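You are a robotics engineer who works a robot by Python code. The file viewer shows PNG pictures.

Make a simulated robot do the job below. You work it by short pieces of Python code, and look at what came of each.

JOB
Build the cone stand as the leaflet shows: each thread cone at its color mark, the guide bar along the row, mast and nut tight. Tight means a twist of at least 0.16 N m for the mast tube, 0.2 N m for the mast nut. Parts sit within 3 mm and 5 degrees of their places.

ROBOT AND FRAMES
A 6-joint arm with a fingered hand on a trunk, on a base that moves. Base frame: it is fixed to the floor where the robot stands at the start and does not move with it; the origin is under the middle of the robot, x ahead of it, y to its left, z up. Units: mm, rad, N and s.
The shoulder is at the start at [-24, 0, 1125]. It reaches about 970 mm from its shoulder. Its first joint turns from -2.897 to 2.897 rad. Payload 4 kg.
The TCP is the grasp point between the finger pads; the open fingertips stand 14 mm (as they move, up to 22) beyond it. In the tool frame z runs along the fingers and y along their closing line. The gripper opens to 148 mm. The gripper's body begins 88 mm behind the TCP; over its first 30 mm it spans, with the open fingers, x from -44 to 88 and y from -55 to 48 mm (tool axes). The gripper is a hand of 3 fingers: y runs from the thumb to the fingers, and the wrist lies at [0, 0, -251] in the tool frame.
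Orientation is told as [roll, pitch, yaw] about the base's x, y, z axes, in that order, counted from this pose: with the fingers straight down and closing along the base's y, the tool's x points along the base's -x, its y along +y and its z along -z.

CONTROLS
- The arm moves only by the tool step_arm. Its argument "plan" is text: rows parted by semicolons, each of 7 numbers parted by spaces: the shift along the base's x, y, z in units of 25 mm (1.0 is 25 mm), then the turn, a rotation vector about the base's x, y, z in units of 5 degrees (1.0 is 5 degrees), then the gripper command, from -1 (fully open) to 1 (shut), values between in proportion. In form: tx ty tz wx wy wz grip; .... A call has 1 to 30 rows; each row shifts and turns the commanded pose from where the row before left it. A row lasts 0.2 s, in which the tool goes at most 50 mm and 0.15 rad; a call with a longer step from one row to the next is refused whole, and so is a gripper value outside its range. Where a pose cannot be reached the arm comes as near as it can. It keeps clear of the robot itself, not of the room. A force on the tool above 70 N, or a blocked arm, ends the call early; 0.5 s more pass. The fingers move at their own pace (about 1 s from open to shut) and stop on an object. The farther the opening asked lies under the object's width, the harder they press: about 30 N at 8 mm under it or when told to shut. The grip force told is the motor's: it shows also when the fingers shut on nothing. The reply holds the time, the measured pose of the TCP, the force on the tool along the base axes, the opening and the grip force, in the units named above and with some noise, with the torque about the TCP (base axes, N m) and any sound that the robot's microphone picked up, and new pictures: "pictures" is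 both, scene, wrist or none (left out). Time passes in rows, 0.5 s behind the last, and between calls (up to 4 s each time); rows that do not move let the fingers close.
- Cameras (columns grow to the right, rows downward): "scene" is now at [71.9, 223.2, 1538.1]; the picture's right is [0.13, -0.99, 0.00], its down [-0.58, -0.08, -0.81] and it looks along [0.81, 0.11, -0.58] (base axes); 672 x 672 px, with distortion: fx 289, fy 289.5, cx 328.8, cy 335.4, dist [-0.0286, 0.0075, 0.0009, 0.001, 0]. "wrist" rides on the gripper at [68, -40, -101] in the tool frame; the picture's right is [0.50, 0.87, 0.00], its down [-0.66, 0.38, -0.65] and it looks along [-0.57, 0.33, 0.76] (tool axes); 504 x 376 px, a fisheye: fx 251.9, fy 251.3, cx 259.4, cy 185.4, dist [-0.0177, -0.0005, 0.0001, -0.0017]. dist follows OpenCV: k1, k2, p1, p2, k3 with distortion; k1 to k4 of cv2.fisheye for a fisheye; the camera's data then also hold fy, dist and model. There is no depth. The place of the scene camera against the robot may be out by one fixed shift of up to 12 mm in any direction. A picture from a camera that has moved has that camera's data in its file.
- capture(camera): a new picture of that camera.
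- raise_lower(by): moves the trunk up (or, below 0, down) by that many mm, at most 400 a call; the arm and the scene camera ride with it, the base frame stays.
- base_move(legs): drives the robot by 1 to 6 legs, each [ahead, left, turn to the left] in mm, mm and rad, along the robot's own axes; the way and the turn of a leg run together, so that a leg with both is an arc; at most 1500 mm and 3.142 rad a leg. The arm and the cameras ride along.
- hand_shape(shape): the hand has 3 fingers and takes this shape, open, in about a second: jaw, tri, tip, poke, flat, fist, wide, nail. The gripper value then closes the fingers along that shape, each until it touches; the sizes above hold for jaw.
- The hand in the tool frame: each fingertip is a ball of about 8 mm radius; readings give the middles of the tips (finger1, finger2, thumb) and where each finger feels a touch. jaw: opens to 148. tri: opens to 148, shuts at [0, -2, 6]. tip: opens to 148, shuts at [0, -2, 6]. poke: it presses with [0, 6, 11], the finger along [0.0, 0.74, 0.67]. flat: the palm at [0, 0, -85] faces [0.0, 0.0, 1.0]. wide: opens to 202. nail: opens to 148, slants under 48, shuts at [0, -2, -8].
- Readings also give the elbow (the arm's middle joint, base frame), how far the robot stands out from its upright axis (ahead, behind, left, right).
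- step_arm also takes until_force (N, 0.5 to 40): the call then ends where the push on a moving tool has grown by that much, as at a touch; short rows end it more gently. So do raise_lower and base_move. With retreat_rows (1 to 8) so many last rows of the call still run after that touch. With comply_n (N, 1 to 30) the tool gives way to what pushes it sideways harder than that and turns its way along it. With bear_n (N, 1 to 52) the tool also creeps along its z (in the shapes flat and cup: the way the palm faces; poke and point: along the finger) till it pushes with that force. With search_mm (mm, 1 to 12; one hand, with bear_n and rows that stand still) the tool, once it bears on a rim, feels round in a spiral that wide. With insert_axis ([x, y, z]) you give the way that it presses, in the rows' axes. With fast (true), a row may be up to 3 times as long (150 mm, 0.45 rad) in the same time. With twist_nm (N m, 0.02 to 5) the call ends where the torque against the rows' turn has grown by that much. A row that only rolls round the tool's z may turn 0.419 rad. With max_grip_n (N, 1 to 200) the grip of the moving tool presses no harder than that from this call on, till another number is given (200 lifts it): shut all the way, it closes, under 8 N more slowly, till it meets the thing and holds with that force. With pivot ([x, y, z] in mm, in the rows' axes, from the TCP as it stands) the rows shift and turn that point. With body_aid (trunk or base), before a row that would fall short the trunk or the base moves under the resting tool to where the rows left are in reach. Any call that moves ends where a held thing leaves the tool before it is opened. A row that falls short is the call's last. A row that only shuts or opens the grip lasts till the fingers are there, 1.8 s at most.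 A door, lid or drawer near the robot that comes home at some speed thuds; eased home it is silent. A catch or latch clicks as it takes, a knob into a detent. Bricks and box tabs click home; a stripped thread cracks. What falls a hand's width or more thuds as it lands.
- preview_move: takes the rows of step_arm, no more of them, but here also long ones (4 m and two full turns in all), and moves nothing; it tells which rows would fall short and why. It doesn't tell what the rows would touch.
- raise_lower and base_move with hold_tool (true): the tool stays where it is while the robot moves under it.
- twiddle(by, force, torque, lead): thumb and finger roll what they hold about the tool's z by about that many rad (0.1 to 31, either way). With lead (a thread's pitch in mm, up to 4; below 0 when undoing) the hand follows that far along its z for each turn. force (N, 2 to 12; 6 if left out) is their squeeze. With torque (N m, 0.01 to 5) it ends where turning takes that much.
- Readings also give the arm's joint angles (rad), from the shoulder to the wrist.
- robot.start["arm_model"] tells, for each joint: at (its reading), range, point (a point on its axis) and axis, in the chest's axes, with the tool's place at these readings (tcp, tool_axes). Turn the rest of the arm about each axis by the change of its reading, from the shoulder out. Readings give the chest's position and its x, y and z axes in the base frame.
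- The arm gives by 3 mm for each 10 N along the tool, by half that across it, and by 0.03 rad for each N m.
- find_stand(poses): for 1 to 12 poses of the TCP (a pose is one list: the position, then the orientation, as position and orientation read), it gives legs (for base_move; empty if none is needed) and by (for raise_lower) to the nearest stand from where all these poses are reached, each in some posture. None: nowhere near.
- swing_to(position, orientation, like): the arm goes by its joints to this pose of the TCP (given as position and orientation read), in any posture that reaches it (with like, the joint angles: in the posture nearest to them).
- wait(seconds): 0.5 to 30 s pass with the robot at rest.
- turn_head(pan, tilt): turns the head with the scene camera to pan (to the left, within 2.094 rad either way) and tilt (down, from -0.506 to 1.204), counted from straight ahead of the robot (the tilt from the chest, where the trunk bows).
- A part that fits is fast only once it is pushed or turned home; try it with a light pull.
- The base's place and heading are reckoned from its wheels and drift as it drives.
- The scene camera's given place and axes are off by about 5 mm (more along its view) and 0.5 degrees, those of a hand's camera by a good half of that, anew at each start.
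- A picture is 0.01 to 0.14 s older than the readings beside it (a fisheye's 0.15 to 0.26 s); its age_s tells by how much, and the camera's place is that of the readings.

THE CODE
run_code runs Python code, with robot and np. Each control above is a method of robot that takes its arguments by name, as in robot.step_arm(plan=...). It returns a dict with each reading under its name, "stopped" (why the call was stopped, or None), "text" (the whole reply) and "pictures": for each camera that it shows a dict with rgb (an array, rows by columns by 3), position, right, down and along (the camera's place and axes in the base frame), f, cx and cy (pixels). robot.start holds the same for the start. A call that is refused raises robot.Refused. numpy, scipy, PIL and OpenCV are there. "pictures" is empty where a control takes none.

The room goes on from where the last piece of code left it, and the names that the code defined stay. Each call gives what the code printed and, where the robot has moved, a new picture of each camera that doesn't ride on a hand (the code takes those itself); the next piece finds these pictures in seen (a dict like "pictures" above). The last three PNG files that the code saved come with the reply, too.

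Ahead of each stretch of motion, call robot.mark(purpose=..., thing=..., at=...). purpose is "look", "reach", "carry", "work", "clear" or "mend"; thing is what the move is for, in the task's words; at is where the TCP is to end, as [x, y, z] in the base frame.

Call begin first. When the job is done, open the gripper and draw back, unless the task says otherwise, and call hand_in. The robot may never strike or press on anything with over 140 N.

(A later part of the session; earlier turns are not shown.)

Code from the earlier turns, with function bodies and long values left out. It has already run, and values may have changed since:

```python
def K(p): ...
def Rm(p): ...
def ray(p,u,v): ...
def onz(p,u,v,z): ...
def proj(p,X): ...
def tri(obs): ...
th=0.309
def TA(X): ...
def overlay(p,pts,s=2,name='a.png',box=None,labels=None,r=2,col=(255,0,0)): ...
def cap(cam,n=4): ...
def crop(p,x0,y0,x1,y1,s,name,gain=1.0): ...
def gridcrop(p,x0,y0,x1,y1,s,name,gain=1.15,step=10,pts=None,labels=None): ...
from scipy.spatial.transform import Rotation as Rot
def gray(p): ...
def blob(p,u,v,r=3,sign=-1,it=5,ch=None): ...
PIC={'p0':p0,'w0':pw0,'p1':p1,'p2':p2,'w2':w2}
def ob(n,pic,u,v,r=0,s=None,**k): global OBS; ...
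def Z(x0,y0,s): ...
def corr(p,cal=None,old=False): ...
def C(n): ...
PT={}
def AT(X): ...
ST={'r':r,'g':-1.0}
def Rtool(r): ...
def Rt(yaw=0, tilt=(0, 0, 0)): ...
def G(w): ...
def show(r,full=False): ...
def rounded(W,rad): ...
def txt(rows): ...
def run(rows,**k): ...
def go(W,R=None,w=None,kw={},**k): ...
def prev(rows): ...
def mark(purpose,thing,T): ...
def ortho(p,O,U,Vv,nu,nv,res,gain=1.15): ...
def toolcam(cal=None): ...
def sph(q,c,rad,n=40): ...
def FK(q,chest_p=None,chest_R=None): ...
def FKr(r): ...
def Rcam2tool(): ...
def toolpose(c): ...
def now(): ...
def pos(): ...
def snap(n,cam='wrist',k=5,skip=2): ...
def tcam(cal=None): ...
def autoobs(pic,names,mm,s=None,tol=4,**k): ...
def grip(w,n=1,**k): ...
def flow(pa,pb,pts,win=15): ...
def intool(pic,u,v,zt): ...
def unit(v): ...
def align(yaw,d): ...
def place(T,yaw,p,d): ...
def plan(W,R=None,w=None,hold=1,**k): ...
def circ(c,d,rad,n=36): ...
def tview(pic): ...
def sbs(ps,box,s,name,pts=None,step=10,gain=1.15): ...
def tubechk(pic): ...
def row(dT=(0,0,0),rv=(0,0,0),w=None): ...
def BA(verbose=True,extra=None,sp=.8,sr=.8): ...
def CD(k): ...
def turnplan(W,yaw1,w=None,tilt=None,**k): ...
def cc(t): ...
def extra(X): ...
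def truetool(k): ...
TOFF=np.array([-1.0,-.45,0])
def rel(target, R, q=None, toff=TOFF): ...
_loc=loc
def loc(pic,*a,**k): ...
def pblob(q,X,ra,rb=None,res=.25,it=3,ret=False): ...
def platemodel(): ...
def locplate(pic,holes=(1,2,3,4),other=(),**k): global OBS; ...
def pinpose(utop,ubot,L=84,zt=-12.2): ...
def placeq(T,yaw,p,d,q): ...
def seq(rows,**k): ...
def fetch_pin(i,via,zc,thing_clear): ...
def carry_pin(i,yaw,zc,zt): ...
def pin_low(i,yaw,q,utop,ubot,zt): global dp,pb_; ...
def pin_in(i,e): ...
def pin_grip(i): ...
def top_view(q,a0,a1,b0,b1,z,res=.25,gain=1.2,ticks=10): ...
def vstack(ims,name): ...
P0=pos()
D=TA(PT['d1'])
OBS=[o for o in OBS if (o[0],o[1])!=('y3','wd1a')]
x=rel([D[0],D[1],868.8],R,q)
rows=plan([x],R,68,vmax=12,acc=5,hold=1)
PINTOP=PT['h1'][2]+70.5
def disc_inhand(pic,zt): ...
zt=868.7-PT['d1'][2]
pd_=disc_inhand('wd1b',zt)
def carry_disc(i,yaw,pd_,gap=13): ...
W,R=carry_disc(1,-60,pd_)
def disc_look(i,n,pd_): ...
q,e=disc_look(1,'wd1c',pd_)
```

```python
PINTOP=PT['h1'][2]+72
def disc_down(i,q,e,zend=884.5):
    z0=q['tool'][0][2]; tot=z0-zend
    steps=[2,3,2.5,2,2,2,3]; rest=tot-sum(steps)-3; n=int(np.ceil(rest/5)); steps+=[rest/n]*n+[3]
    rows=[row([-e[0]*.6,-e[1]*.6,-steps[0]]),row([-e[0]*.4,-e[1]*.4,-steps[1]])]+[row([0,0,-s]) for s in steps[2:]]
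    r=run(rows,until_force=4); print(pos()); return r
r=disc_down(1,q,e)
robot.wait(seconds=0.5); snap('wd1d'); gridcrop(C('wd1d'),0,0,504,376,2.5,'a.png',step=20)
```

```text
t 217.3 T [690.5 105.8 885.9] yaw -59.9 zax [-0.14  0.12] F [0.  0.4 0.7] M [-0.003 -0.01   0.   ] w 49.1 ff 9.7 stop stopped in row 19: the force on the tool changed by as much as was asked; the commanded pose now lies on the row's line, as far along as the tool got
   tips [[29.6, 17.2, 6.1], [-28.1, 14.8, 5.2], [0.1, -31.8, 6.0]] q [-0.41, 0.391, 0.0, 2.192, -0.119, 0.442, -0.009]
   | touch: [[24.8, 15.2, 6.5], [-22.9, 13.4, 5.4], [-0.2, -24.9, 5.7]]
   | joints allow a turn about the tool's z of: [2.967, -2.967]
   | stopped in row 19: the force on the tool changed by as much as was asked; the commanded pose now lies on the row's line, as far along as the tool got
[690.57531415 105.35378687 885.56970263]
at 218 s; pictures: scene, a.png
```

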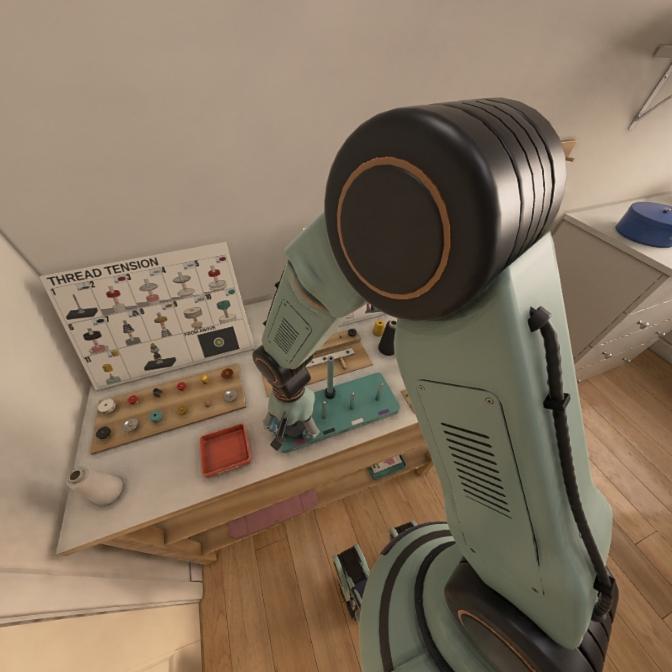

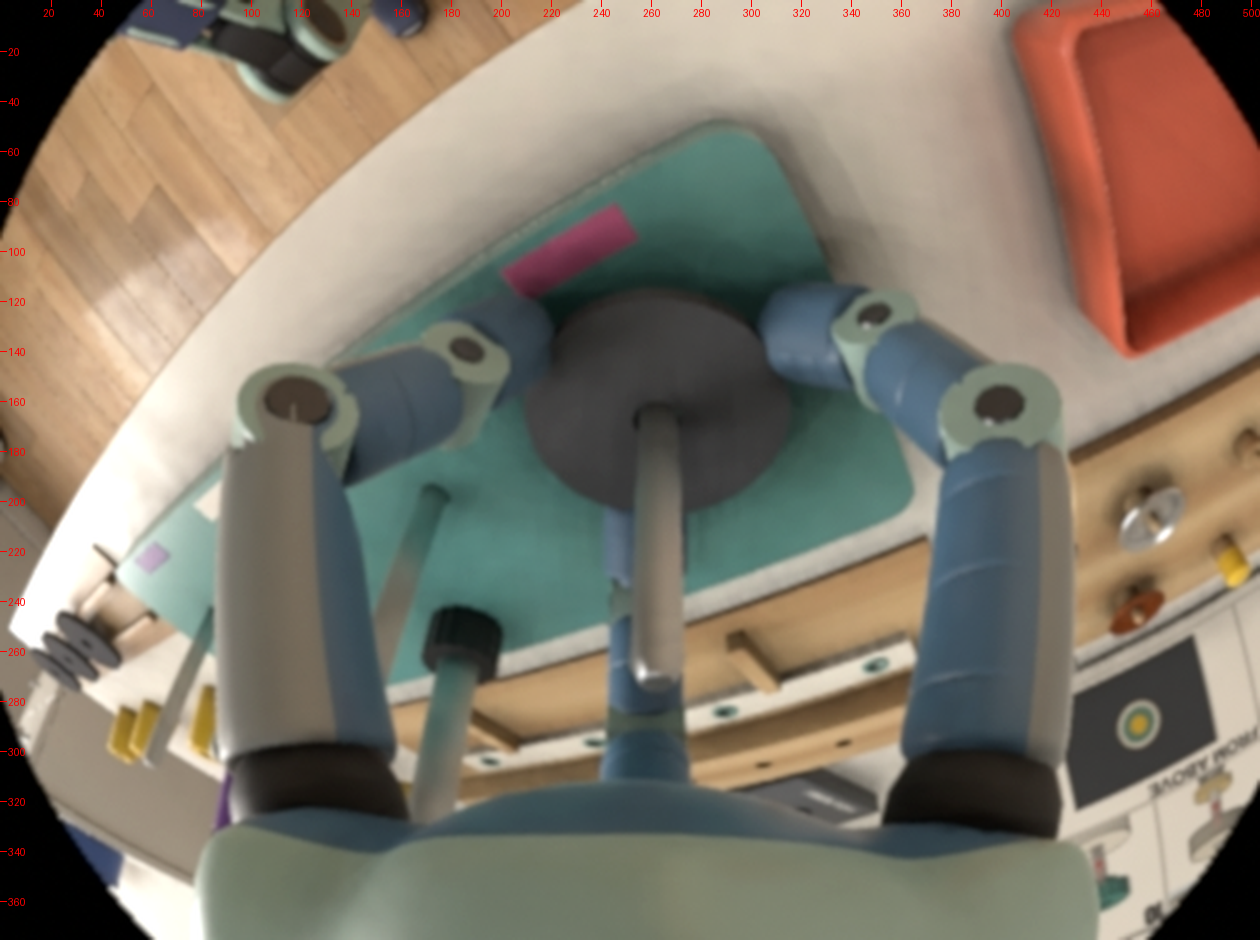

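```python
mark('clear','disc 1',[690,105,965])
run([row(w=68)]*2)
def disc_check(i,n):
    snap(n); q=locplate(n,()); H=PT['h%d'%i]
    gridcrop(q,160,80,360,290,5,'a.png',pts=circ(H+[0,0,3.5],[0,0,1],28)+circ(H+[0,0,3.5],[0,0,1],4.8,12)+[H+[0,0,72]],gain=1.5)
    return q
q=disc_check(1,'wd1e')
```

```text
t 219.2 T [690.5 105.8 885.7] yaw -59.9 zax [-0.19  0.09] F [-0.6  0.5 -0.2] M [0.006 0.019 0.01 ] w 69.4 ff 0.1 stop None
   tips [[37.8, 21.4, 6.5], [-36.1, 21.5, 4.6], [-0.6, -42.3, 5.7]] q [-0.41, 0.391, 0.0, 2.192, -0.12, 0.442, -0.007]
   | mean force: [0.1, -0.15, 0.55]
   | joints allow a turn about the tool's z of: [2.967, -2.967]
wd1e 
Traceback (most recent call last):
  File "code36", line 12, in loc
    q=_loc(pic,*a,**k); q['src']=PIC[pic]; return q
  File "code27", line 7, in loc
    s=least_squares(lambda x:np.r_[((proj(mk(x),X)-uv)/sg).ravel(),x[:3]/sp,x[3:]/sr],np.zeros(6),loss='soft_l1',f_scale=2)
  File "code27", line 7, in <lambda>
    s=least_squares(lambda x:np.r_[((proj(mk(x),X)-uv)/sg).ravel(),x[:3]/sp,x[3:]/sr],np.zeros(6),loss='soft_l1',f_scale=2)
                                     ~~~~^^^^^^^^^
  File "code2", line 14, in proj
    X=np.atleast_2d(np.array(X,float)); c=(X-p['position'])@Rm(p)
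                                           ~^~~~~~~~~~~~~~
ValueError: operands could not be broadcast together with shapes (1,0) (3,)
at 219 s; pictures: scene
```

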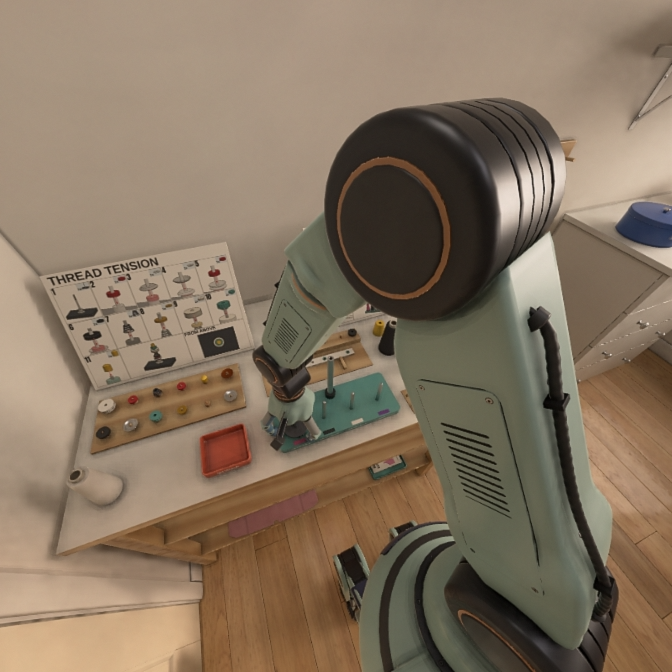

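```python
def loc(pic,*a,**k):
    if not [o for o in OBS if o[1]==pic and o[0] in PT]:
        q=C(pic); q['tool']=toolpose(PIC[pic]); q['src']=PIC[pic]; q['nolm']=True; print('loc',pic,'no landmarks'); return q
    q=_loc(pic,*a,**k); q['src']=PIC[pic]; return q
q=disc_check(1,'wd1e')
```

```text
wd1e 
loc wd1e no landmarks
at 219 s; pictures: a.png
```

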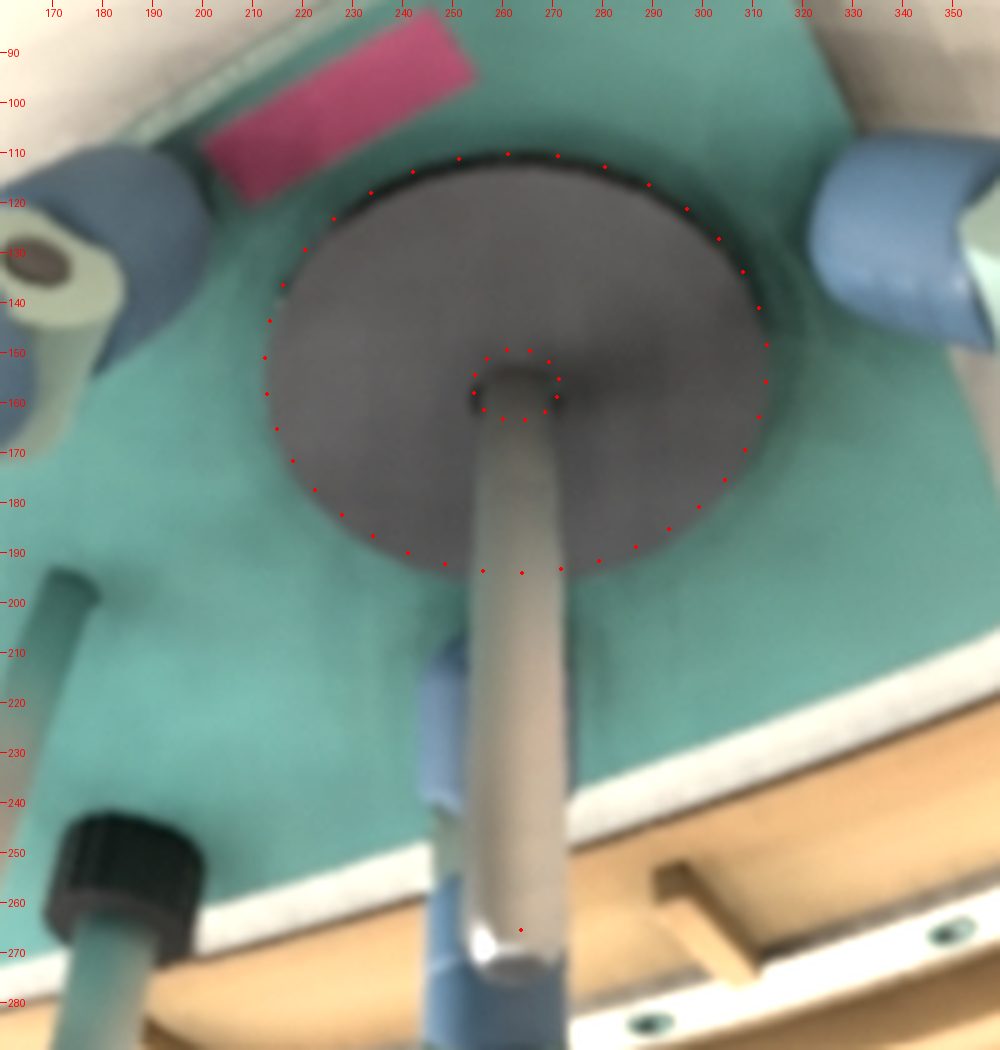

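```python
def fetch_disc(i,front=True):
    P0=pos(); D=TA(PT['d%d'%i]); R=Rt(-60); x=TA(AT([D[0],D[1],890])-R@TOFF)
    mark('reach','disc %d'%i,[x[0],x[1],869])
    if front: W=[[P0[0],P0[1],975],[640,P0[1]-30,975],[640,min(P0[1]-90,-150),970],[x[0],x[1],950],x]; rad=[18,30,50,45]
    else: W=[[P0[0],P0[1],980],[x[0],x[1],950],x]; rad=[25,45]
    go(W,R,70,rad=rad,rwin=(.35,.85),vmax=40,acc=9,hold=2)
    n='wd%da'%i; snap(n); autoobs(n,['d%d'%k for k in range(i,min(i+2,5))],7.5,s=.35); q=loc(n)
    if q.get('nolm'): return None
    x=rel([D[0],D[1],869],R,q); run(plan([x],R,68,vmax=12,acc=5,hold=1)); 
    r=grip(40,2,max_grip_n=10); n='wd%db'%i; snap(n)
    gridcrop(C(n),140,60,380,250,3,'b.png',gain=1.3)
    if not(46<r['grip_width']<58) or '-]' in r['text'].split('touch:')[-1].split('\n')[0]: print('check grip'); return None
    return disc_inhand(n,4.2)
pd_=fetch_disc(2)
if pd_ is not None:
    W,R=carry_disc(2,-30,pd_,gap=12)
    go(W,R,rad=[50,40,30,10],rwin=(.15,.6),vmax=38,acc=9,hold=2)
    q,e=disc_look(2,'wd2c',pd_)
```

```text
t 223.3 T [ 669.6 -288.3  891.3] yaw -60.4 zax [ 0.21 -0.01] F [ 0.4 -0.2 -0.1] M [ 0.006 -0.013 -0.04 ] w 70.1 ff 0.1 stop None
   tips [[37.8, 21.4, 6.1], [-37.3, 21.0, 5.4], [-0.4, -43.1, 6.1]] q [0.611, 0.419, 0.0, 2.133, 0.169, 0.483, -1.272]
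   | mean force: [0.0, -0.28, 0.34]
   | joints allow a turn about the tool's z of: [4.189, -1.745]
wd2a d2(0.5,-2.1) d3(0.3,-1.7)
loc wd2a [ 0.77 -0.75  0.58] [-0.2 -0.2 -0.1] cost 0.6 2
t 224.6 T [ 668.  -287.3  868.1] yaw -60.4 zax [ 0.21 -0.01] F [-0.3 -0.2  0.6] M [ 0.    0.   -0.01] w 68.5 ff 0.1 stop None
   tips [[35.9, 20.8, 5.8], [-35.5, 20.9, 4.8], [0.2, -42.1, 5.8]] q [0.609, 0.469, 0.0, 2.14, 0.19, 0.426, -1.293]
   | joints allow a turn about the tool's z of: [4.189, -1.745]
t 225.8 T [ 668.  -287.3  868.1] yaw -60.4 zax [ 0.21 -0.01] F [-0.4 -0.1  0.2] M [-0.022 -0.003 -0.02 ] w 51.4 ff 9.8 stop None
   tips [[28.8, 16.1, 5.2], [-29.3, 15.8, 4.3], [-0.2, -31.0, 4.6]] q [0.609, 0.469, 0.0, 2.14, 0.188, 0.426, -1.293]
   | mean force: [0.05, 0.07, 0.21]
   | touch: [[23.1, 15.3, 4.7], [-23.6, 13.8, 4.7], [1.6, -26.1, 6.2]]
   | joints allow a turn about the tool's z of: [4.189, -1.745]
hole px 260.1 170.2 [-2.4  1.   4.2]
t 229.6 T [687.8  37.7 955.6] yaw -29.6 zax [-0.1  -0.41] F [-0.8  0.1  0. ] M [ 0.007 -0.044  0.03 ] w 50.8 ff 9.9 stop None
   tips [[29.4, 17.4, 5.1], [-29.9, 17.8, 4.4], [-0.2, -31.0, 4.6]] q [-0.255, 0.18, 0.0, 2.239, -0.07, 0.599, -0.74]
   | mean force: [-0.26, -0.15, 0.22]
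   | touch: [[22.6, 16.5, 5.1], [-23.9, 15.3, 5.4], [-0.3, -24.8, 4.8]]
   | joints allow a turn about the tool's z of: [3.665, -2.269]
wd2c m1(1.7,-0.9) m2(1.9,-0.7) m3(1.8,-1.1) m4(2.1,-0.2)
loc wd2c [-1.83  0.84  0.29] [ 0.   0.4 -0.7] cost 4.0 4
disc-pin [-1.21028663  1.1274629  10.61833399]
at 230 s; pictures: scene, b.png, a.png
```

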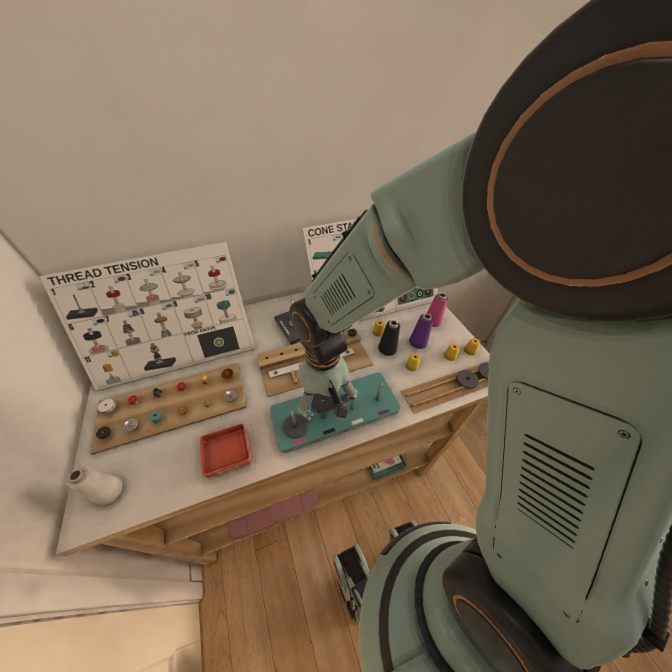

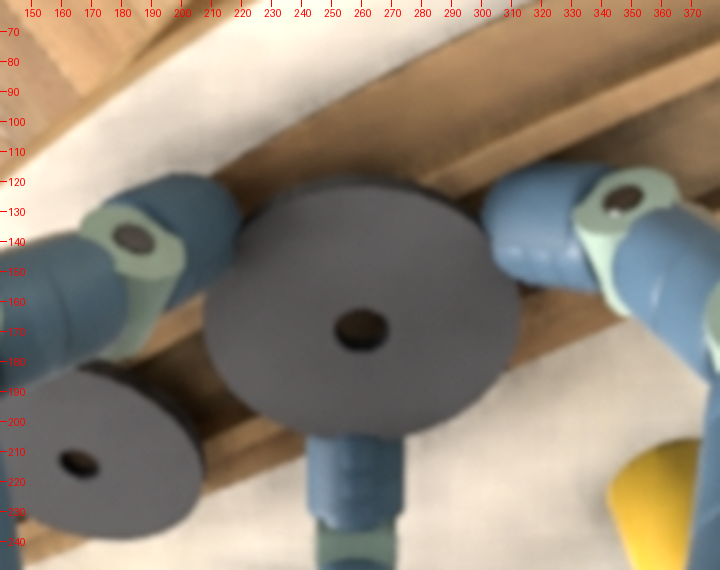

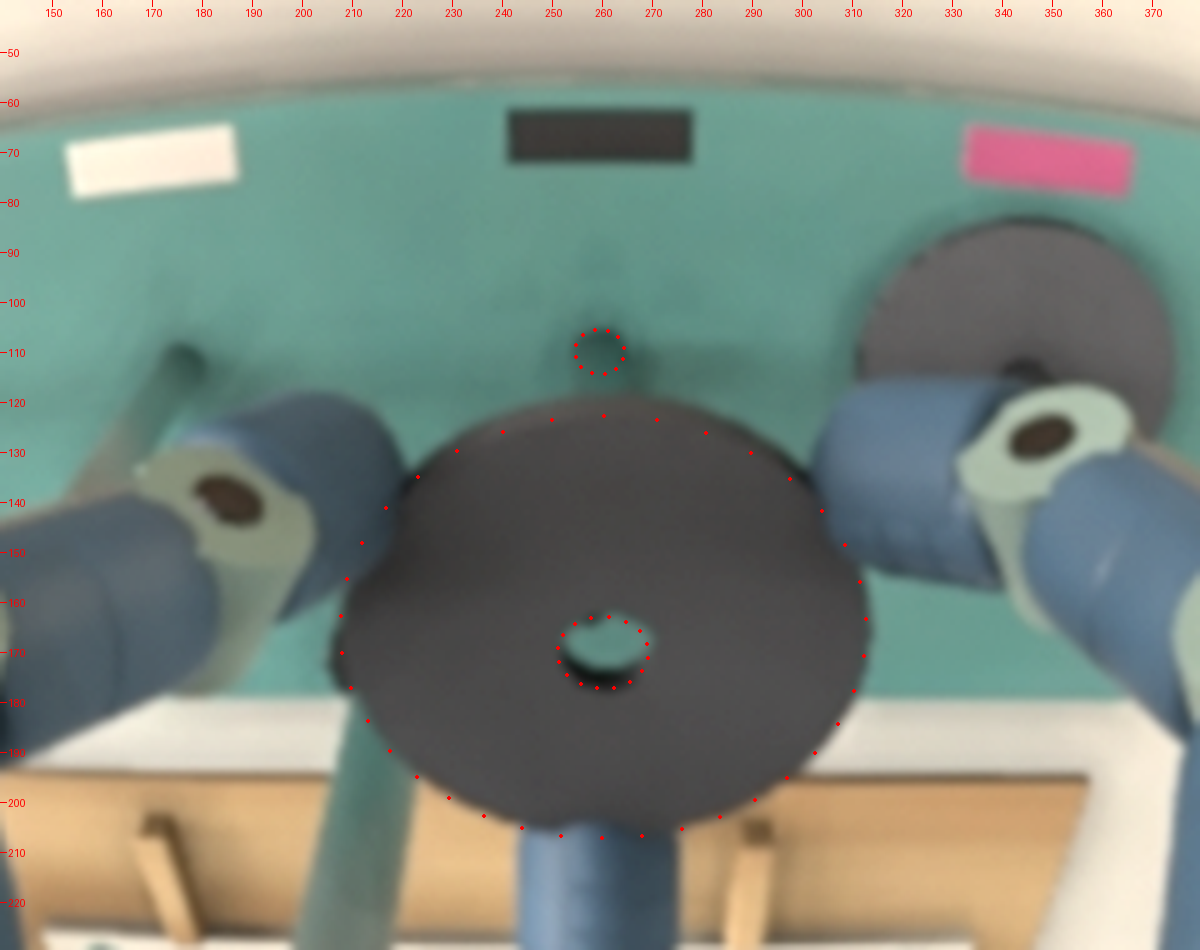

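```python
def disc_finish(i,q,e):
    r=disc_down(i,q,e,zend=886)
    if pos()[2]<890:
        P0=pos(); mark('clear','disc %d'%i,[P0[0],P0[1],965]); run([row(w=66)]*2); disc_check(i,'wd%de'%i); return True
    robot.wait(seconds=0.5); snap('tmp'); gridcrop(C('tmp'),0,0,504,376,2.5,'a.png',step=20); return False
print(disc_finish(2,q,e+[-.5,0,0]))
```

```text
t 233.5 T [690.5  37.  886.6] yaw -29.7 zax [-0.1  -0.41] F [ 0.5 -0.4  0.1] M [-0.035  0.022  0.02 ] w 51.0 ff 10.1 stop None
   tips [[29.4, 17.4, 5.1], [-29.9, 17.8, 4.4], [-0.2, -31.0, 4.6]] q [-0.246, 0.351, 0.0, 2.26, -0.098, 0.407, -0.714]
   | touch: [[22.8, 14.8, 4.8], [-24.2, 14.9, 5.1], [-0.1, -24.8, 5.0]]
   | joints allow a turn about the tool's z of: [3.665, -2.269]
[690.71434177  36.54879982 886.46965954]
t 234.6 T [690.3  36.9 886.8] yaw -29.7 zax [-0.1  -0.41] F [ 0.1 -0.3  0. ] M [0.028 0.022 0.   ] w 67.0 ff 0.0 stop None
   tips [[35.0, 22.1, 4.6], [-34.6, 20.1, 4.7], [0.0, -40.7, 6.5]] q [-0.246, 0.351, 0.0, 2.262, -0.098, 0.407, -0.714]
   | mean force: [-0.17, 0.16, -0.19]
   | joints allow a turn about the tool's z of: [3.665, -2.269]
wd2e m3(-0.2,-1.7) m4(-0.0,-0.1)
loc wd2e [-0.38  2.38  1.39] [-0.4 -0.  -0.3] cost 4.5 2
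True
at 235 s; pictures: scene, a.png
```

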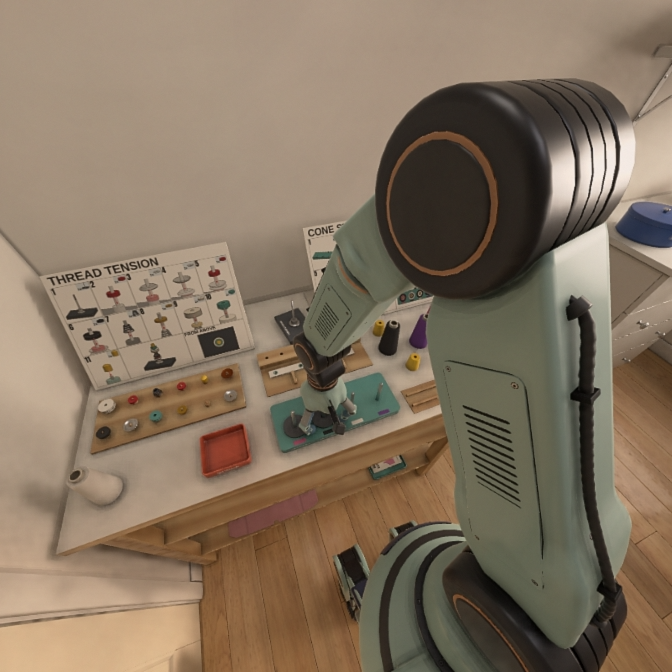

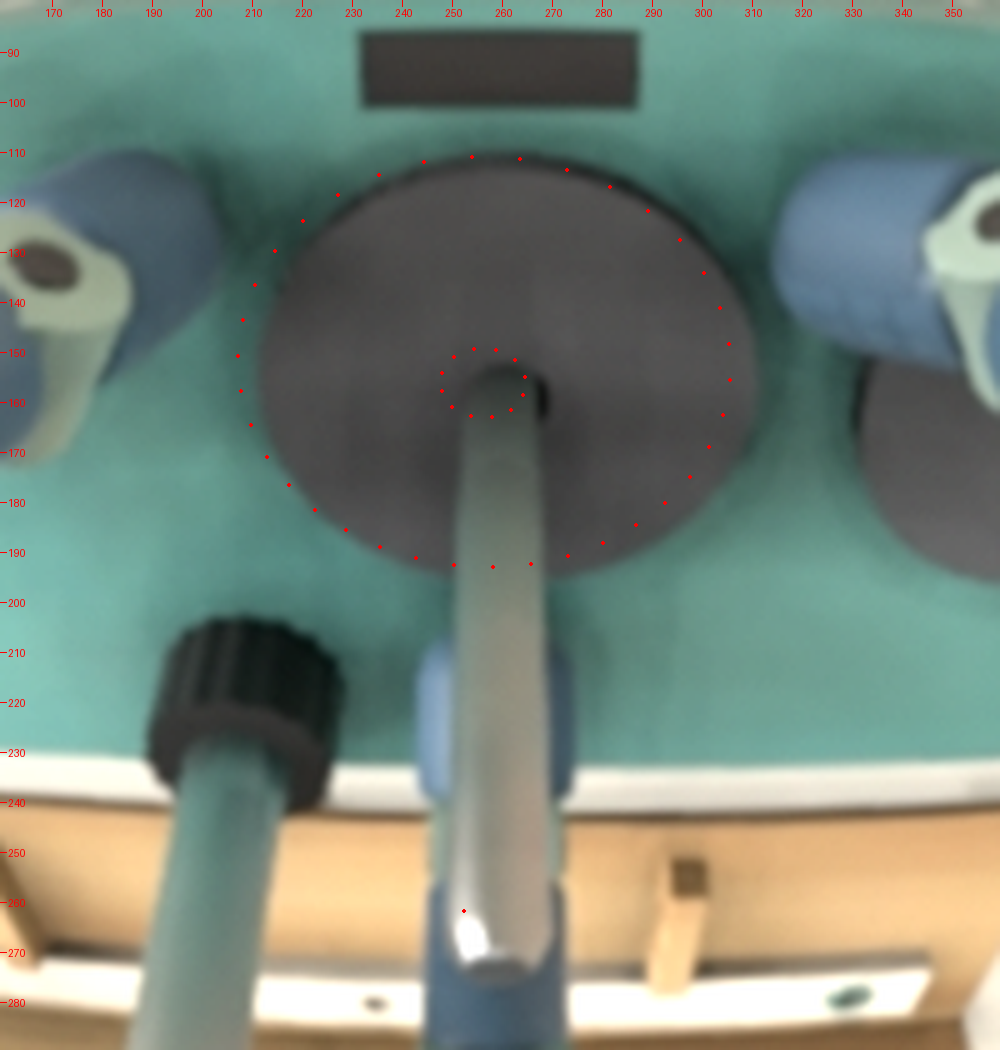

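```python
tq=tcam()
def onplane(u,v,ang,off):
    e=np.array([np.cos(ang),np.sin(ang),0]); n=np.array([-e[1],e[0],0]); n*=np.sign(n@tq['position'])
    d=ray(tq,u,v); t=(off-n@tq['position'])/(n@d); X=tq['position']+t*d; return round(float(X@e),1),round(float(X[2]),1)
for lab,f1,th_ in [('w148',[(427,161),(411,107),(387,312)],[(93,159),(107,107),(128,315)]),('w70',[(414,160),(365.5,120),(388,312)],[(99,158.5),(164,130),(130,315)]),('w50',[(398.5,161.5),(349,126)],[(117,160),(185,139)]),('w28',[(380,164.5),(328,134)],[(134,161),(201,144)]),('w6',[(354,172),(302,145)],[(163,170),(225,156)])]:
    print(lab,[onplane(*p_,np.radians(30),10) for p_ in f1],[onplane(*p_,np.radians(-90),10) for p_ in th_])
```

```text
w148 [(65.3, -47.1), (76.3, -15.9), (37.8, -85.8)] [(65.9, -47.4), (77.0, -18.3), (39.0, -87.2)]
w70 [(61.8, -44.3), (55.9, -11.5), (38.0, -85.9)] [(64.3, -46.1), (50.4, -16.9), (38.6, -87.1)]
w50 [(56.9, -42.1), (48.3, -10.7)] [(58.8, -43.3), (41.0, -16.7)]
w28 [(50.8, -39.9), (38.6, -9.9)] [(53.6, -40.5), (34.1, -15.2)]
w6 [(41.6, -38.3), (26.2, -9.5)] [(43.3, -38.8), (22.9, -16.0)]
at 235 s; pictures: none, as the robot has not moved
```

```python
def handpts(w,held=None):
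    ws=[6,28,50,70,148]; kn=(np.interp(w,ws,[42,52,58,63,66]),np.interp(w,ws,[-38,-40,-43,-45,-47])); dj=(np.interp(w,ws,[25,36,45,54,77]),-14)
    chain=[(38,-86,12.5),(*kn,12.5),(*dj,11),(w/2+8,5.5,9)]; P=[];L=[]
    for nm,a in (('f1',30),('f2',150),('th',270)):
        e=np.array([np.cos(np.radians(a)),np.sin(np.radians(a))])
        for c0,c1 in zip(chain[:-1],chain[1:]):
            for t in np.linspace(0,1,6): c=np.array(c0)*(1-t)+np.array(c1)*t; P.append([*(e*c[0]),c[1],c[2]]); L.append(nm)
    for z in (-97,-110,-124):
        for a in np.arange(0,360,15): P.append([32*np.cos(np.radians(a)),36*np.sin(np.radians(a)),z,12]); L.append('body')
    P.append([0,0,-97,12]); L.append('palm')
    for z in (-150,-180,-210,-251): P.append([0,0,z,42]); L.append('wrist')
    for c in ([68,-40,-110,22],[52,-30,-112,14]): P.append(c); L.append('cam')
    for c in held or []: P.append(list(c)); L.append('held')
    return np.array(P,float),L
ZT=848.5
def T_(n): return TA(PT[n])
OB={}
def setob(n,a,b,z0,z1,r0,r1=None): OB[n]=(a,b,z0,z1,r0,r0 if r1 is None else r1)
setob('mast',*T_('stud')[:2],868,1019,7); setob('collar',*T_('stud')[:2],868,884,13); setob('rod',*T_('rodtip')[:2],870,1006,8); setob('nut',*T_('nut')[:2],870,882,13)
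for i in (1,2,3,4): setob('s%d'%i,*T_('h%d'%i)[:2],868,941,4); setob('y%d'%i,*T_('y%d'%i)[:2],ZT,891,17,12)
for n in('black','purple','pink'): setob(n,*T_(n)[:2],ZT,961,28,15)
setob('white',714,520,ZT,961,28,15)
def simrows(rows,start=None):
    x,R=start or now(); x=x.copy(); g=ST['g']; out=[]
    for r_ in rows:
        for k in range(5):
            x=x+np.array(r_[:3])*5; R=Rot.from_rotvec(np.radians(np.array(r_[3:6]))).as_matrix()@R; out.append((x.copy(),R,74*(1-(g+(r_[6]-g)*(k+1)/5))))
        g=r_[6]
    return out
def check(rows,ignore=(),held=None,w=None,start=None,thr=25):
    best={}
    for j,(x,R,ww) in enumerate(simrows(rows,start)):
        P,L=handpts(w if w is not None else ww,held); Wp=x+P[:,:3]@R.T; a=Wp[:,0]*np.cos(th)+Wp[:,1]*np.sin(th); b=-Wp[:,0]*np.sin(th)+Wp[:,1]*np.cos(th); z=Wp[:,2]
        ds={}
        for n,(oa,ob_,z0,z1,r0,r1) in OB.items():
            rr=r0+(r1-r0)*np.clip((z-z0)/(z1-z0),0,1); dr=np.hypot(a-oa,b-ob_)-rr; dz=np.maximum(z-z1,z0-z)
            ds[n]=np.where((dr>0)&(dz>0),np.hypot(dr,dz),np.maximum(dr,dz))-P[:,3]
        lf=((975+(z-846)*0.59)-a)*0.86-P[:,3]; ds['leaflet']=np.where((z<1135)&((b<-30)|(b>140)),lf,999)
        for n,d in ds.items():
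            if n in ignore: continue
            if held is not None and ('h:'+n) in ignore: d=np.where(np.array(L)=='held',999,d)
            k=d.argmin()
            if n not in best or d[k]<best[n][0]: best[n]=(round(float(d[k]),1),L[k],j//5)
    print('clear',{n:v for n,v in sorted(best.items(),key=lambda t:t[1][0]) if v[0]<thr}); return min(v[0] for v in best.values())
HDISC=[(25*np.cos(t),25*np.sin(t),6,3) for t in np.linspace(0,6.28,24)]
P0=pos(); D=T_('d3'); R=Rt(-60); x=TA(AT([D[0],D[1],890])-R@TOFF)
rows3=plan([[P0[0],P0[1],978],[632,P0[1]-8,978],[640,-150,972],[x[0],x[1],955],x],R,70,rad=[18,28,50,45],rwin=(.4,.85),vmax=40,acc=9,hold=2); print(len(rows3)); check(rows3)
st=([D[0],D[1],869],R); H=T_('h3'); xe,Re=place([H[0],H[1],PINTOP+12],33,[-1,1,4],[0,0,1])
rr=plan([[D[0],D[1],960],[640,-200,975],[635,xe[1]-8,975],[xe[0],xe[1],972],xe],Re,rad=[50,40,30,10],rwin=(.1,.7),vmax=36,acc=9,hold=2,start=st); print(len(rr))
rr+=[row([0,0,-10])]*7
check(rr,('s3',),HDISC,52,(AT(st[0]),R))
```

```text
21
clear {'mast': (13.1, 'body', 0), 'collar': (13.6, 'f2', 0), 's1': (19.0, 'f1', 0), 's4': (19.7, 'f2', 8), 's3': (20.4, 'th', 1), 's2': (22.3, 'f2', 4), 'y2': (24.0, 'f2', 18)}
25
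clear {'mast': (9.9, 'f2', 21), 'collar': (11.8, 'f2', 31), 's2': (16.7, 'f2', 31), 's4': (20.1, 'th', 31), 'y2': (22.8, 'f2', 0)}
at 235 s; pictures: none, as the robot has not moved
```

```python
def fetch_disc(i,rows):
    D=T_('d%d'%i); R=Rt(-60)
    mark('reach','disc %d'%i,[D[0],D[1],869]); run(rows)
    n='wd%da'%i; snap(n); autoobs(n,['d%d'%k for k in range(i,min(i+2,5))],7.5,s=.35); q=loc(n)
    if q.get('nolm'): return None
    x=rel([D[0],D[1],869],R,q); run(plan([x],R,68,vmax=12,acc=5,hold=1)); 
    r=grip(40,2,max_grip_n=10); n='wd%db'%i; snap(n)
    gridcrop(C(n),140,60,380,250,3,'b.png',gain=1.3)
    if not(46<r['grip_width']<58) or '-]' in r['text'].split('touch:')[-1].split('\n')[0]: print('check grip'); return None
    return disc_inhand(n,3.8)
pd_=fetch_disc(3,rows3)
if pd_ is not None:
    P0=pos(); xe,Re=place([H[0],H[1],PINTOP+12],33,pd_,[0,0,1]); mark('carry','disc to pin 3',[H[0],H[1],886])
    rr=plan([[P0[0],P0[1],960],[640,-200,975],[635,xe[1]-8,975],[xe[0],xe[1],972],xe],Re,rad=[50,40,30,10],rwin=(.1,.7),vmax=36,acc=9,hold=2)
    if check(rr,('s3',),HDISC,52)>6:
        run(rr); q,e=disc_look(3,'wd3c',pd_)
```

```text
t 238.9 T [ 670.8 -357.6  889.6] yaw -59.8 zax [-0.09  0.15] F [ 0.1 -0.1 -0.7] M [0.013 0.006 0.   ] w 70.1 ff 0.0 stop None
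   tips [[36.3, 21.1, 5.0], [-37.4, 21.4, 5.1], [-0.8, -43.2, 5.7]] q [0.733, 0.508, 0.0, 1.969, 0.164, 0.576, -1.391]
   | mean force: [0.3, 0.18, -0.31]
   | joints allow a turn about the tool's z of: [4.363, -1.571]
wd3a d3(0.4,-0.6) d4(-0.5,0.7)
loc wd3a [ 0.68 -0.66 -1.14] [ 0.5  0.  -0.4] cost 2.3 2
t 240.2 T [ 667.1 -358.7  868.8] yaw -60.3 zax [-0.06  0.1 ] F [-0.7 -0.2 -0.5] M [0.016 0.016 0.   ] w 67.3 ff 0.1 stop None
   tips [[36.9, 21.0, 6.3], [-36.8, 20.4, 5.9], [0.6, -43.1, 6.6]] q [0.738, 0.548, 0.0, 1.979, 0.178, 0.525, -1.405]
   | joints allow a turn about the tool's z of: [4.363, -1.571]
t 241.4 T [ 667.  -358.6  868.8] yaw -60.3 zax [-0.06  0.1 ] F [ 0.1 -0.   0. ] M [ 0.    -0.032 -0.02 ] w 47.8 ff 9.6 stop None
   tips [[29.2, 17.4, 5.9], [-29.0, 17.7, 5.6], [0.1, -30.9, 6.5]] q [0.738, 0.548, 0.0, 1.979, 0.178, 0.525, -1.405]
   | mean force: [-0.15, -0.05, 0.12]
   | touch: [[22.3, 15.0, 5.9], [-24.6, 14.2, 6.4], [0.8, -25.0, 5.7]]
   | joints allow a turn about the tool's z of: [4.363, -1.571]
hole px 260.6 169.6 [-1.7  0.9  3.8]
clear {'mast': (10.3, 'f2', 24)}
t 246.5 T [692.  -34.5 955.3] yaw 32.9 zax [-0.14  0.11] F [-0.3 -0.1 -0.2] M [ 0.006 -0.013 -0.03 ] w 47.2 ff 9.7 stop None
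   tips [[27.8, 18.8, 5.6], [-29.4, 19.2, 6.2], [-0.3, -28.6, 5.2]] q [-0.045, 0.157, 0.0, 2.264, -0.009, 0.588, -2.093]
   | mean force: [0.26, 0.12, -0.3]
   | touch: [[24.1, 16.9, 5.2], [-23.9, 16.5, 5.8], [-0.4, -23.2, 6.1]]
   | joints allow a turn about the tool's z of: [5.061, -0.873]
wd3c m3(-0.5,0.7)
loc wd3c [ 0.49 -0.54 -0.14] [-0.2 -0.1 -0.1] cost 0.2 1
disc-pin [ 0.37460861 -0.40463944 11.49606868]
at 247 s; pictures: scene, b.png, a.png
```

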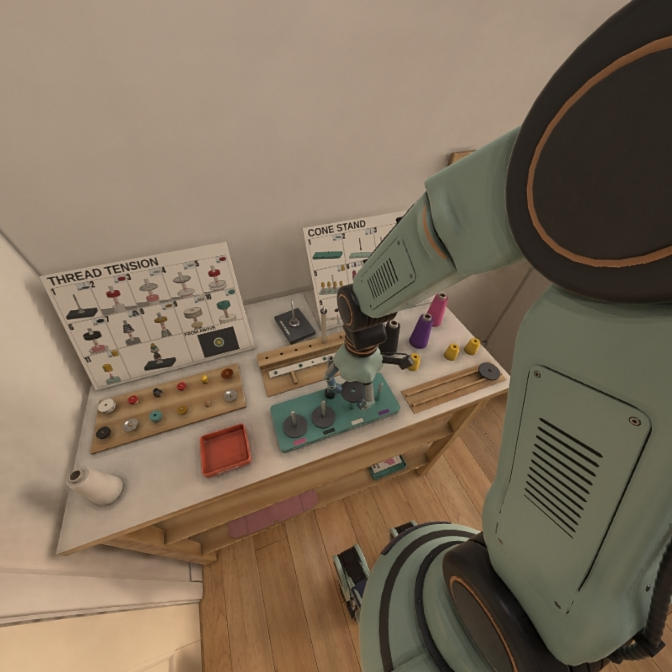

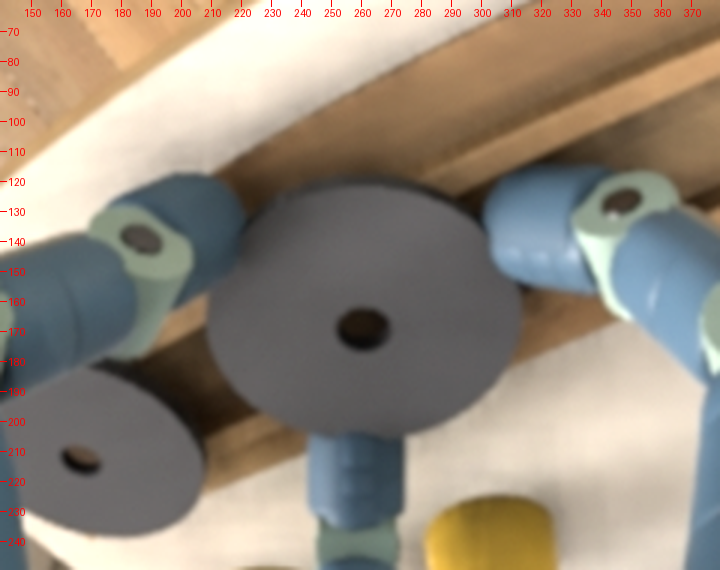

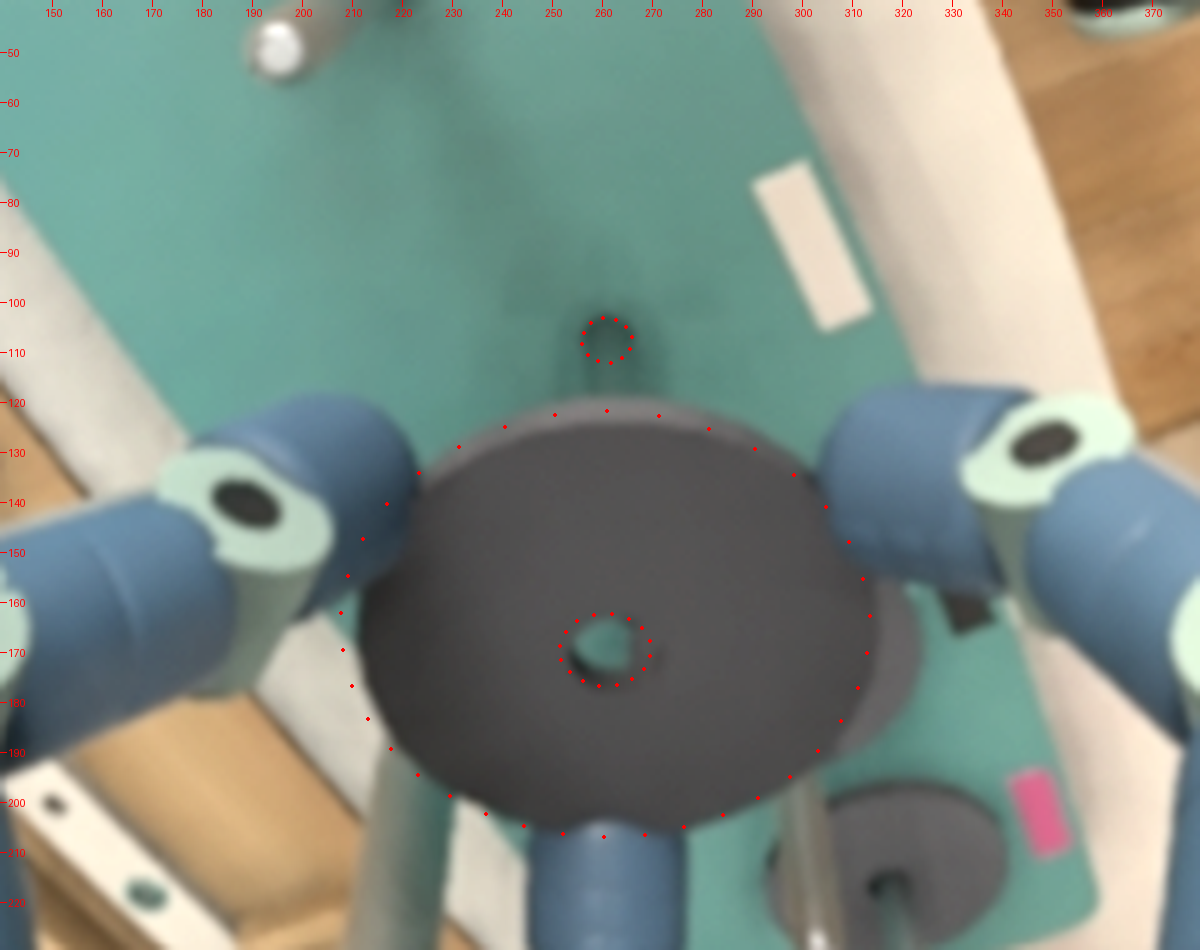

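```python
def disc_err(i,q,uv,zt):
    p_=intool(None,*uv,zt); xt,Rt_=q['tool']; S=PT['h%d'%i].copy(); S[2]=PINTOP; e=TA(xt+Rt_@p_-S); print(p_,e); return e
e=disc_err(3,q,(262.8,170.6),4.6)
print(disc_finish(3,q,e))
```

```text
[-2.14591606  2.56226372  4.6       ] [-0.11527337  1.25719154 10.70168867]
t 250.7 T [691.2 -37.2 885.2] yaw 32.9 zax [-0.14  0.11] F [-0.6  0.4  1.7] M [0.035 0.01  0.   ] w 47.9 ff 9.9 stop None
   tips [[28.6, 18.5, 6.4], [-29.5, 18.9, 6.3], [-0.2, -28.6, 4.6]] q [-0.038, 0.333, 0.0, 2.293, -0.009, 0.382, -2.098]
   | touch: [[24.3, 16.5, 6.3], [-25.3, 16.9, 7.2], [0.4, -23.0, 5.2]]
   | joints allow a turn about the tool's z of: [5.061, -0.873]
[691.4578965  -38.70963681 886.38397345]
t 252.3 T [691.  -37.3 885.2] yaw 32.9 zax [-0.14  0.11] F [ 0.  -0.9  0.1] M [0.022 0.035 0.   ] w 67.6 ff 0.1 stop None
   tips [[37.0, 21.3, 7.0], [-37.1, 21.1, 5.7], [-0.4, -41.1, 6.0]] q [-0.038, 0.333, 0.0, 2.293, -0.009, 0.382, -2.098]
   | mean force: [0.23, 0.24, 0.89]
   | touch: [[38.3, 21.6, 15.4], -, -]
   | joints allow a turn about the tool's z of: [5.061, -0.873]
wd3e m2(0.2,0.5)
loc wd3e [-0.18 -0.22 -0.18] [-0.1  0.   0. ] cost 0.0 1
True
at 252 s; pictures: scene, a.png
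```

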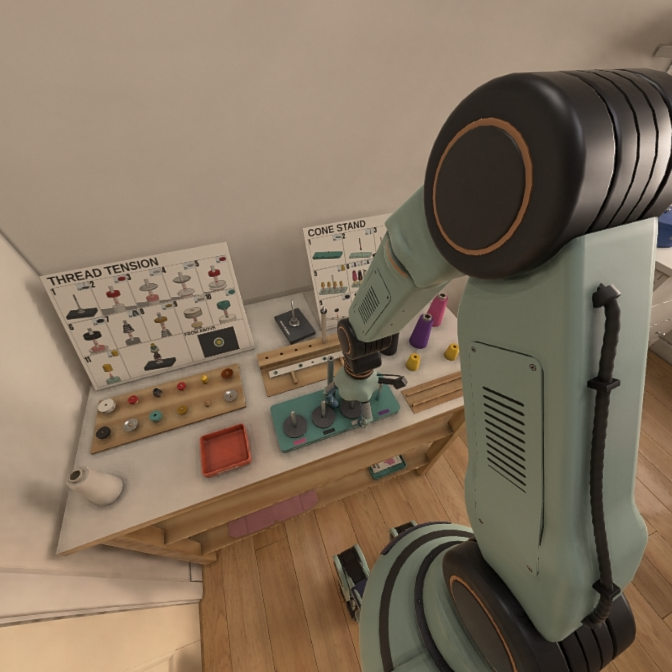

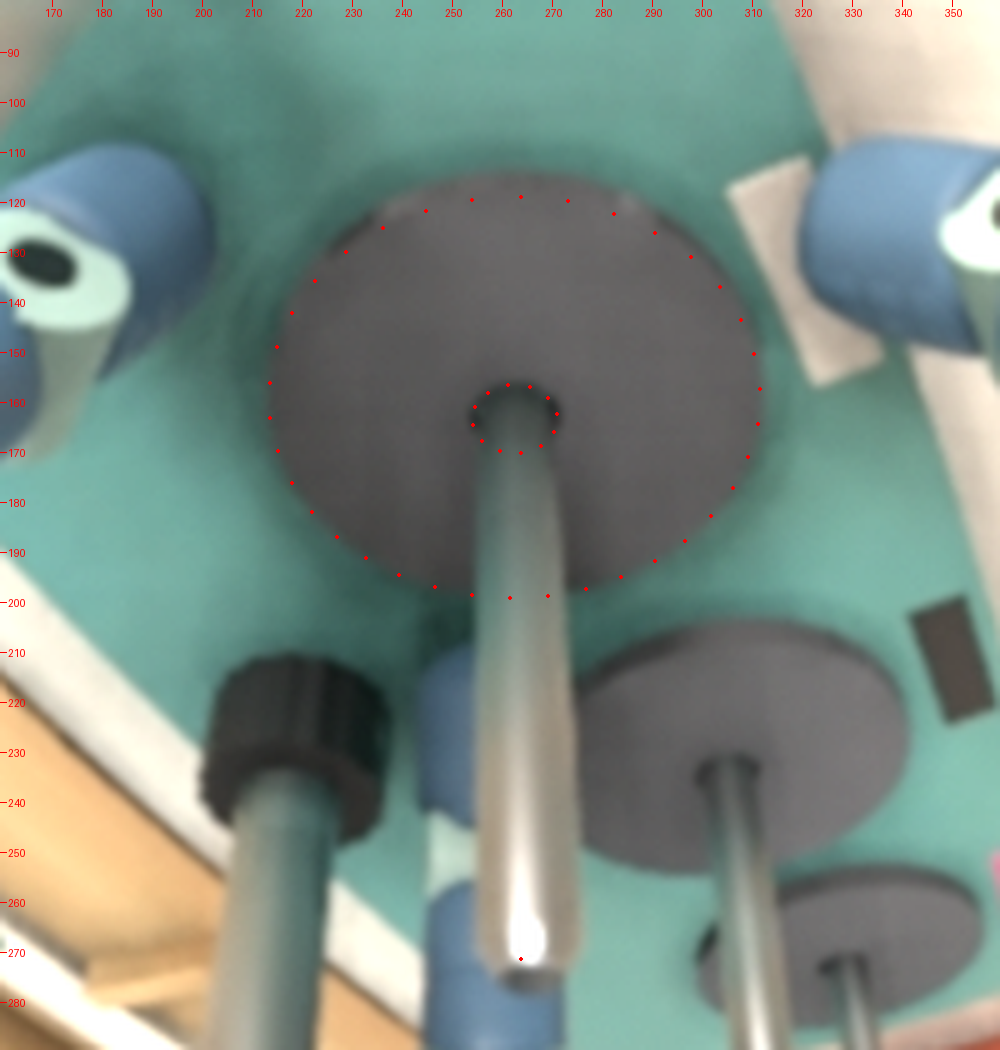

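```python
P0=pos(); D=T_('d4'); R=Rt(-60); x=TA(AT([D[0],D[1],890])-R@TOFF)
rows4=plan([[P0[0],P0[1],978],[660,P0[1]-45,978],[x[0],x[1],955],x],R,70,rad=[18,28,50],rwin=(.3,.9),vmax=34,acc=8,hold=2); print(len(rows4))
if check(rows4)>7:
    pd_=fetch_disc(4,rows4)
    if pd_ is not None:
        H=T_('h4'); P0=pos(); xe,Re=place([H[0],H[1],PINTOP+12],-30,pd_,[0,0,1]); mark('carry','disc to pin 4',[H[0],H[1],886])
        rr=plan([[P0[0],P0[1],960],[xe[0],xe[1],975],xe],Re,rad=[50,25],rwin=(.15,.8),vmax=38,acc=9,hold=2)
        if check(rr,('s4',),HDISC,52)>6:
            run(rr); q,e=disc_look(4,'wd4c',pd_)
```

```text
25
clear {'mast': (8.9, 'f2', 0), 'collar': (10.1, 'f2', 0), 's4': (17.3, 'th', 0), 's2': (17.6, 'f2', 0), 'y3': (22.3, 'f2', 22), 's3': (22.4, 'f2', 6)}
t 257.4 T [ 671.  -430.6  888.1] yaw -59.8 zax [-0.11 -0.26] F [-0.2 -0.3 -1.3] M [-0.044 -0.007 -0.03 ] w 68.9 ff 0.0 stop None
   tips [[37.0, 21.3, 7.0], [-37.1, 21.1, 5.7], [0.2, -43.6, 5.9]] q [0.84, 0.607, 0.0, 1.785, 0.154, 0.663, -1.48]
   | mean force: [0.09, -0.06, 0.29]
   | joints allow a turn about the tool's z of: [4.363, -1.396]
wd4a d4(0.9,-0.9)
loc wd4a [ 0.14 -0.67  0.2 ] [-0.1 -0.1 -0.1] cost 0.2 1
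t 258.5 T [ 670.6 -428.9  868.4] yaw -59.9 zax [-0.08 -0.31] F [0.4 0.5 0.6] M [-0.003 -0.01   0.   ] w 67.8 ff 0.0 stop None
   tips [[36.0, 21.9, 6.4], [-35.7, 21.2, 5.5], [0.2, -41.8, 6.7]] q [0.834, 0.641, 0.0, 1.789, 0.162, 0.627, -1.485]
   | joints allow a turn about the tool's z of: [4.363, -1.396]
t 259.8 T [ 670.5 -428.7  868.5] yaw -59.9 zax [-0.03 -0.28] F [ 0.3  0.1 -0.1] M [ 0.025  0.013 -0.02 ] w 49.6 ff 10.5 stop None
   tips [[28.8, 15.7, 6.4], [-29.0, 16.5, 5.8], [0.1, -30.9, 5.5]] q [0.834, 0.641, 0.0, 1.789, 0.162, 0.627, -1.485]
   | mean force: [0.0, -0.02, -0.18]
   | touch: [[22.9, 15.2, 5.7], [-23.6, 13.6, 6.3], [-0.9, -25.8, 5.7]]
   | joints allow a turn about the tool's z of: [4.363, -1.396]
hole px 259.8 169.9 [-2.   0.7  3.8]
clear {'y3': (21.5, 'f2', 0)}
t 263.3 T [ 691.4 -102.9  956.2] yaw -30.3 zax [-0.28 -0.03] F [ 0.1 -0.7 -0.3] M [-0.022 -0.003  0.01 ] w 49.9 ff 10.2 stop None
   tips [[28.8, 16.7, 4.9], [-29.0, 17.0, 5.5], [0.4, -31.5, 5.2]] q [0.143, 0.166, 0.0, 2.255, 0.033, 0.593, -1.21]
   | mean force: [0.24, 0.19, -0.32]
   | touch: [[23.4, 15.1, 6.5], [-24.4, 14.6, 6.4], [0.3, -26.0, 5.0]]
   | joints allow a turn about the tool's z of: [4.189, -1.745]
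wd4c m1(1.3,3.6) m2(1.6,3.0) m3(1.1,2.0) m4(1.3,1.6)
loc wd4c [-0.86 -1.41 -1.48] [-1.   0.4  0.3] cost 3.2 4
disc-pin [ 1.17127071 -0.26430088 11.73139435]
at 263 s; pictures: scene, b.png, a.png
```

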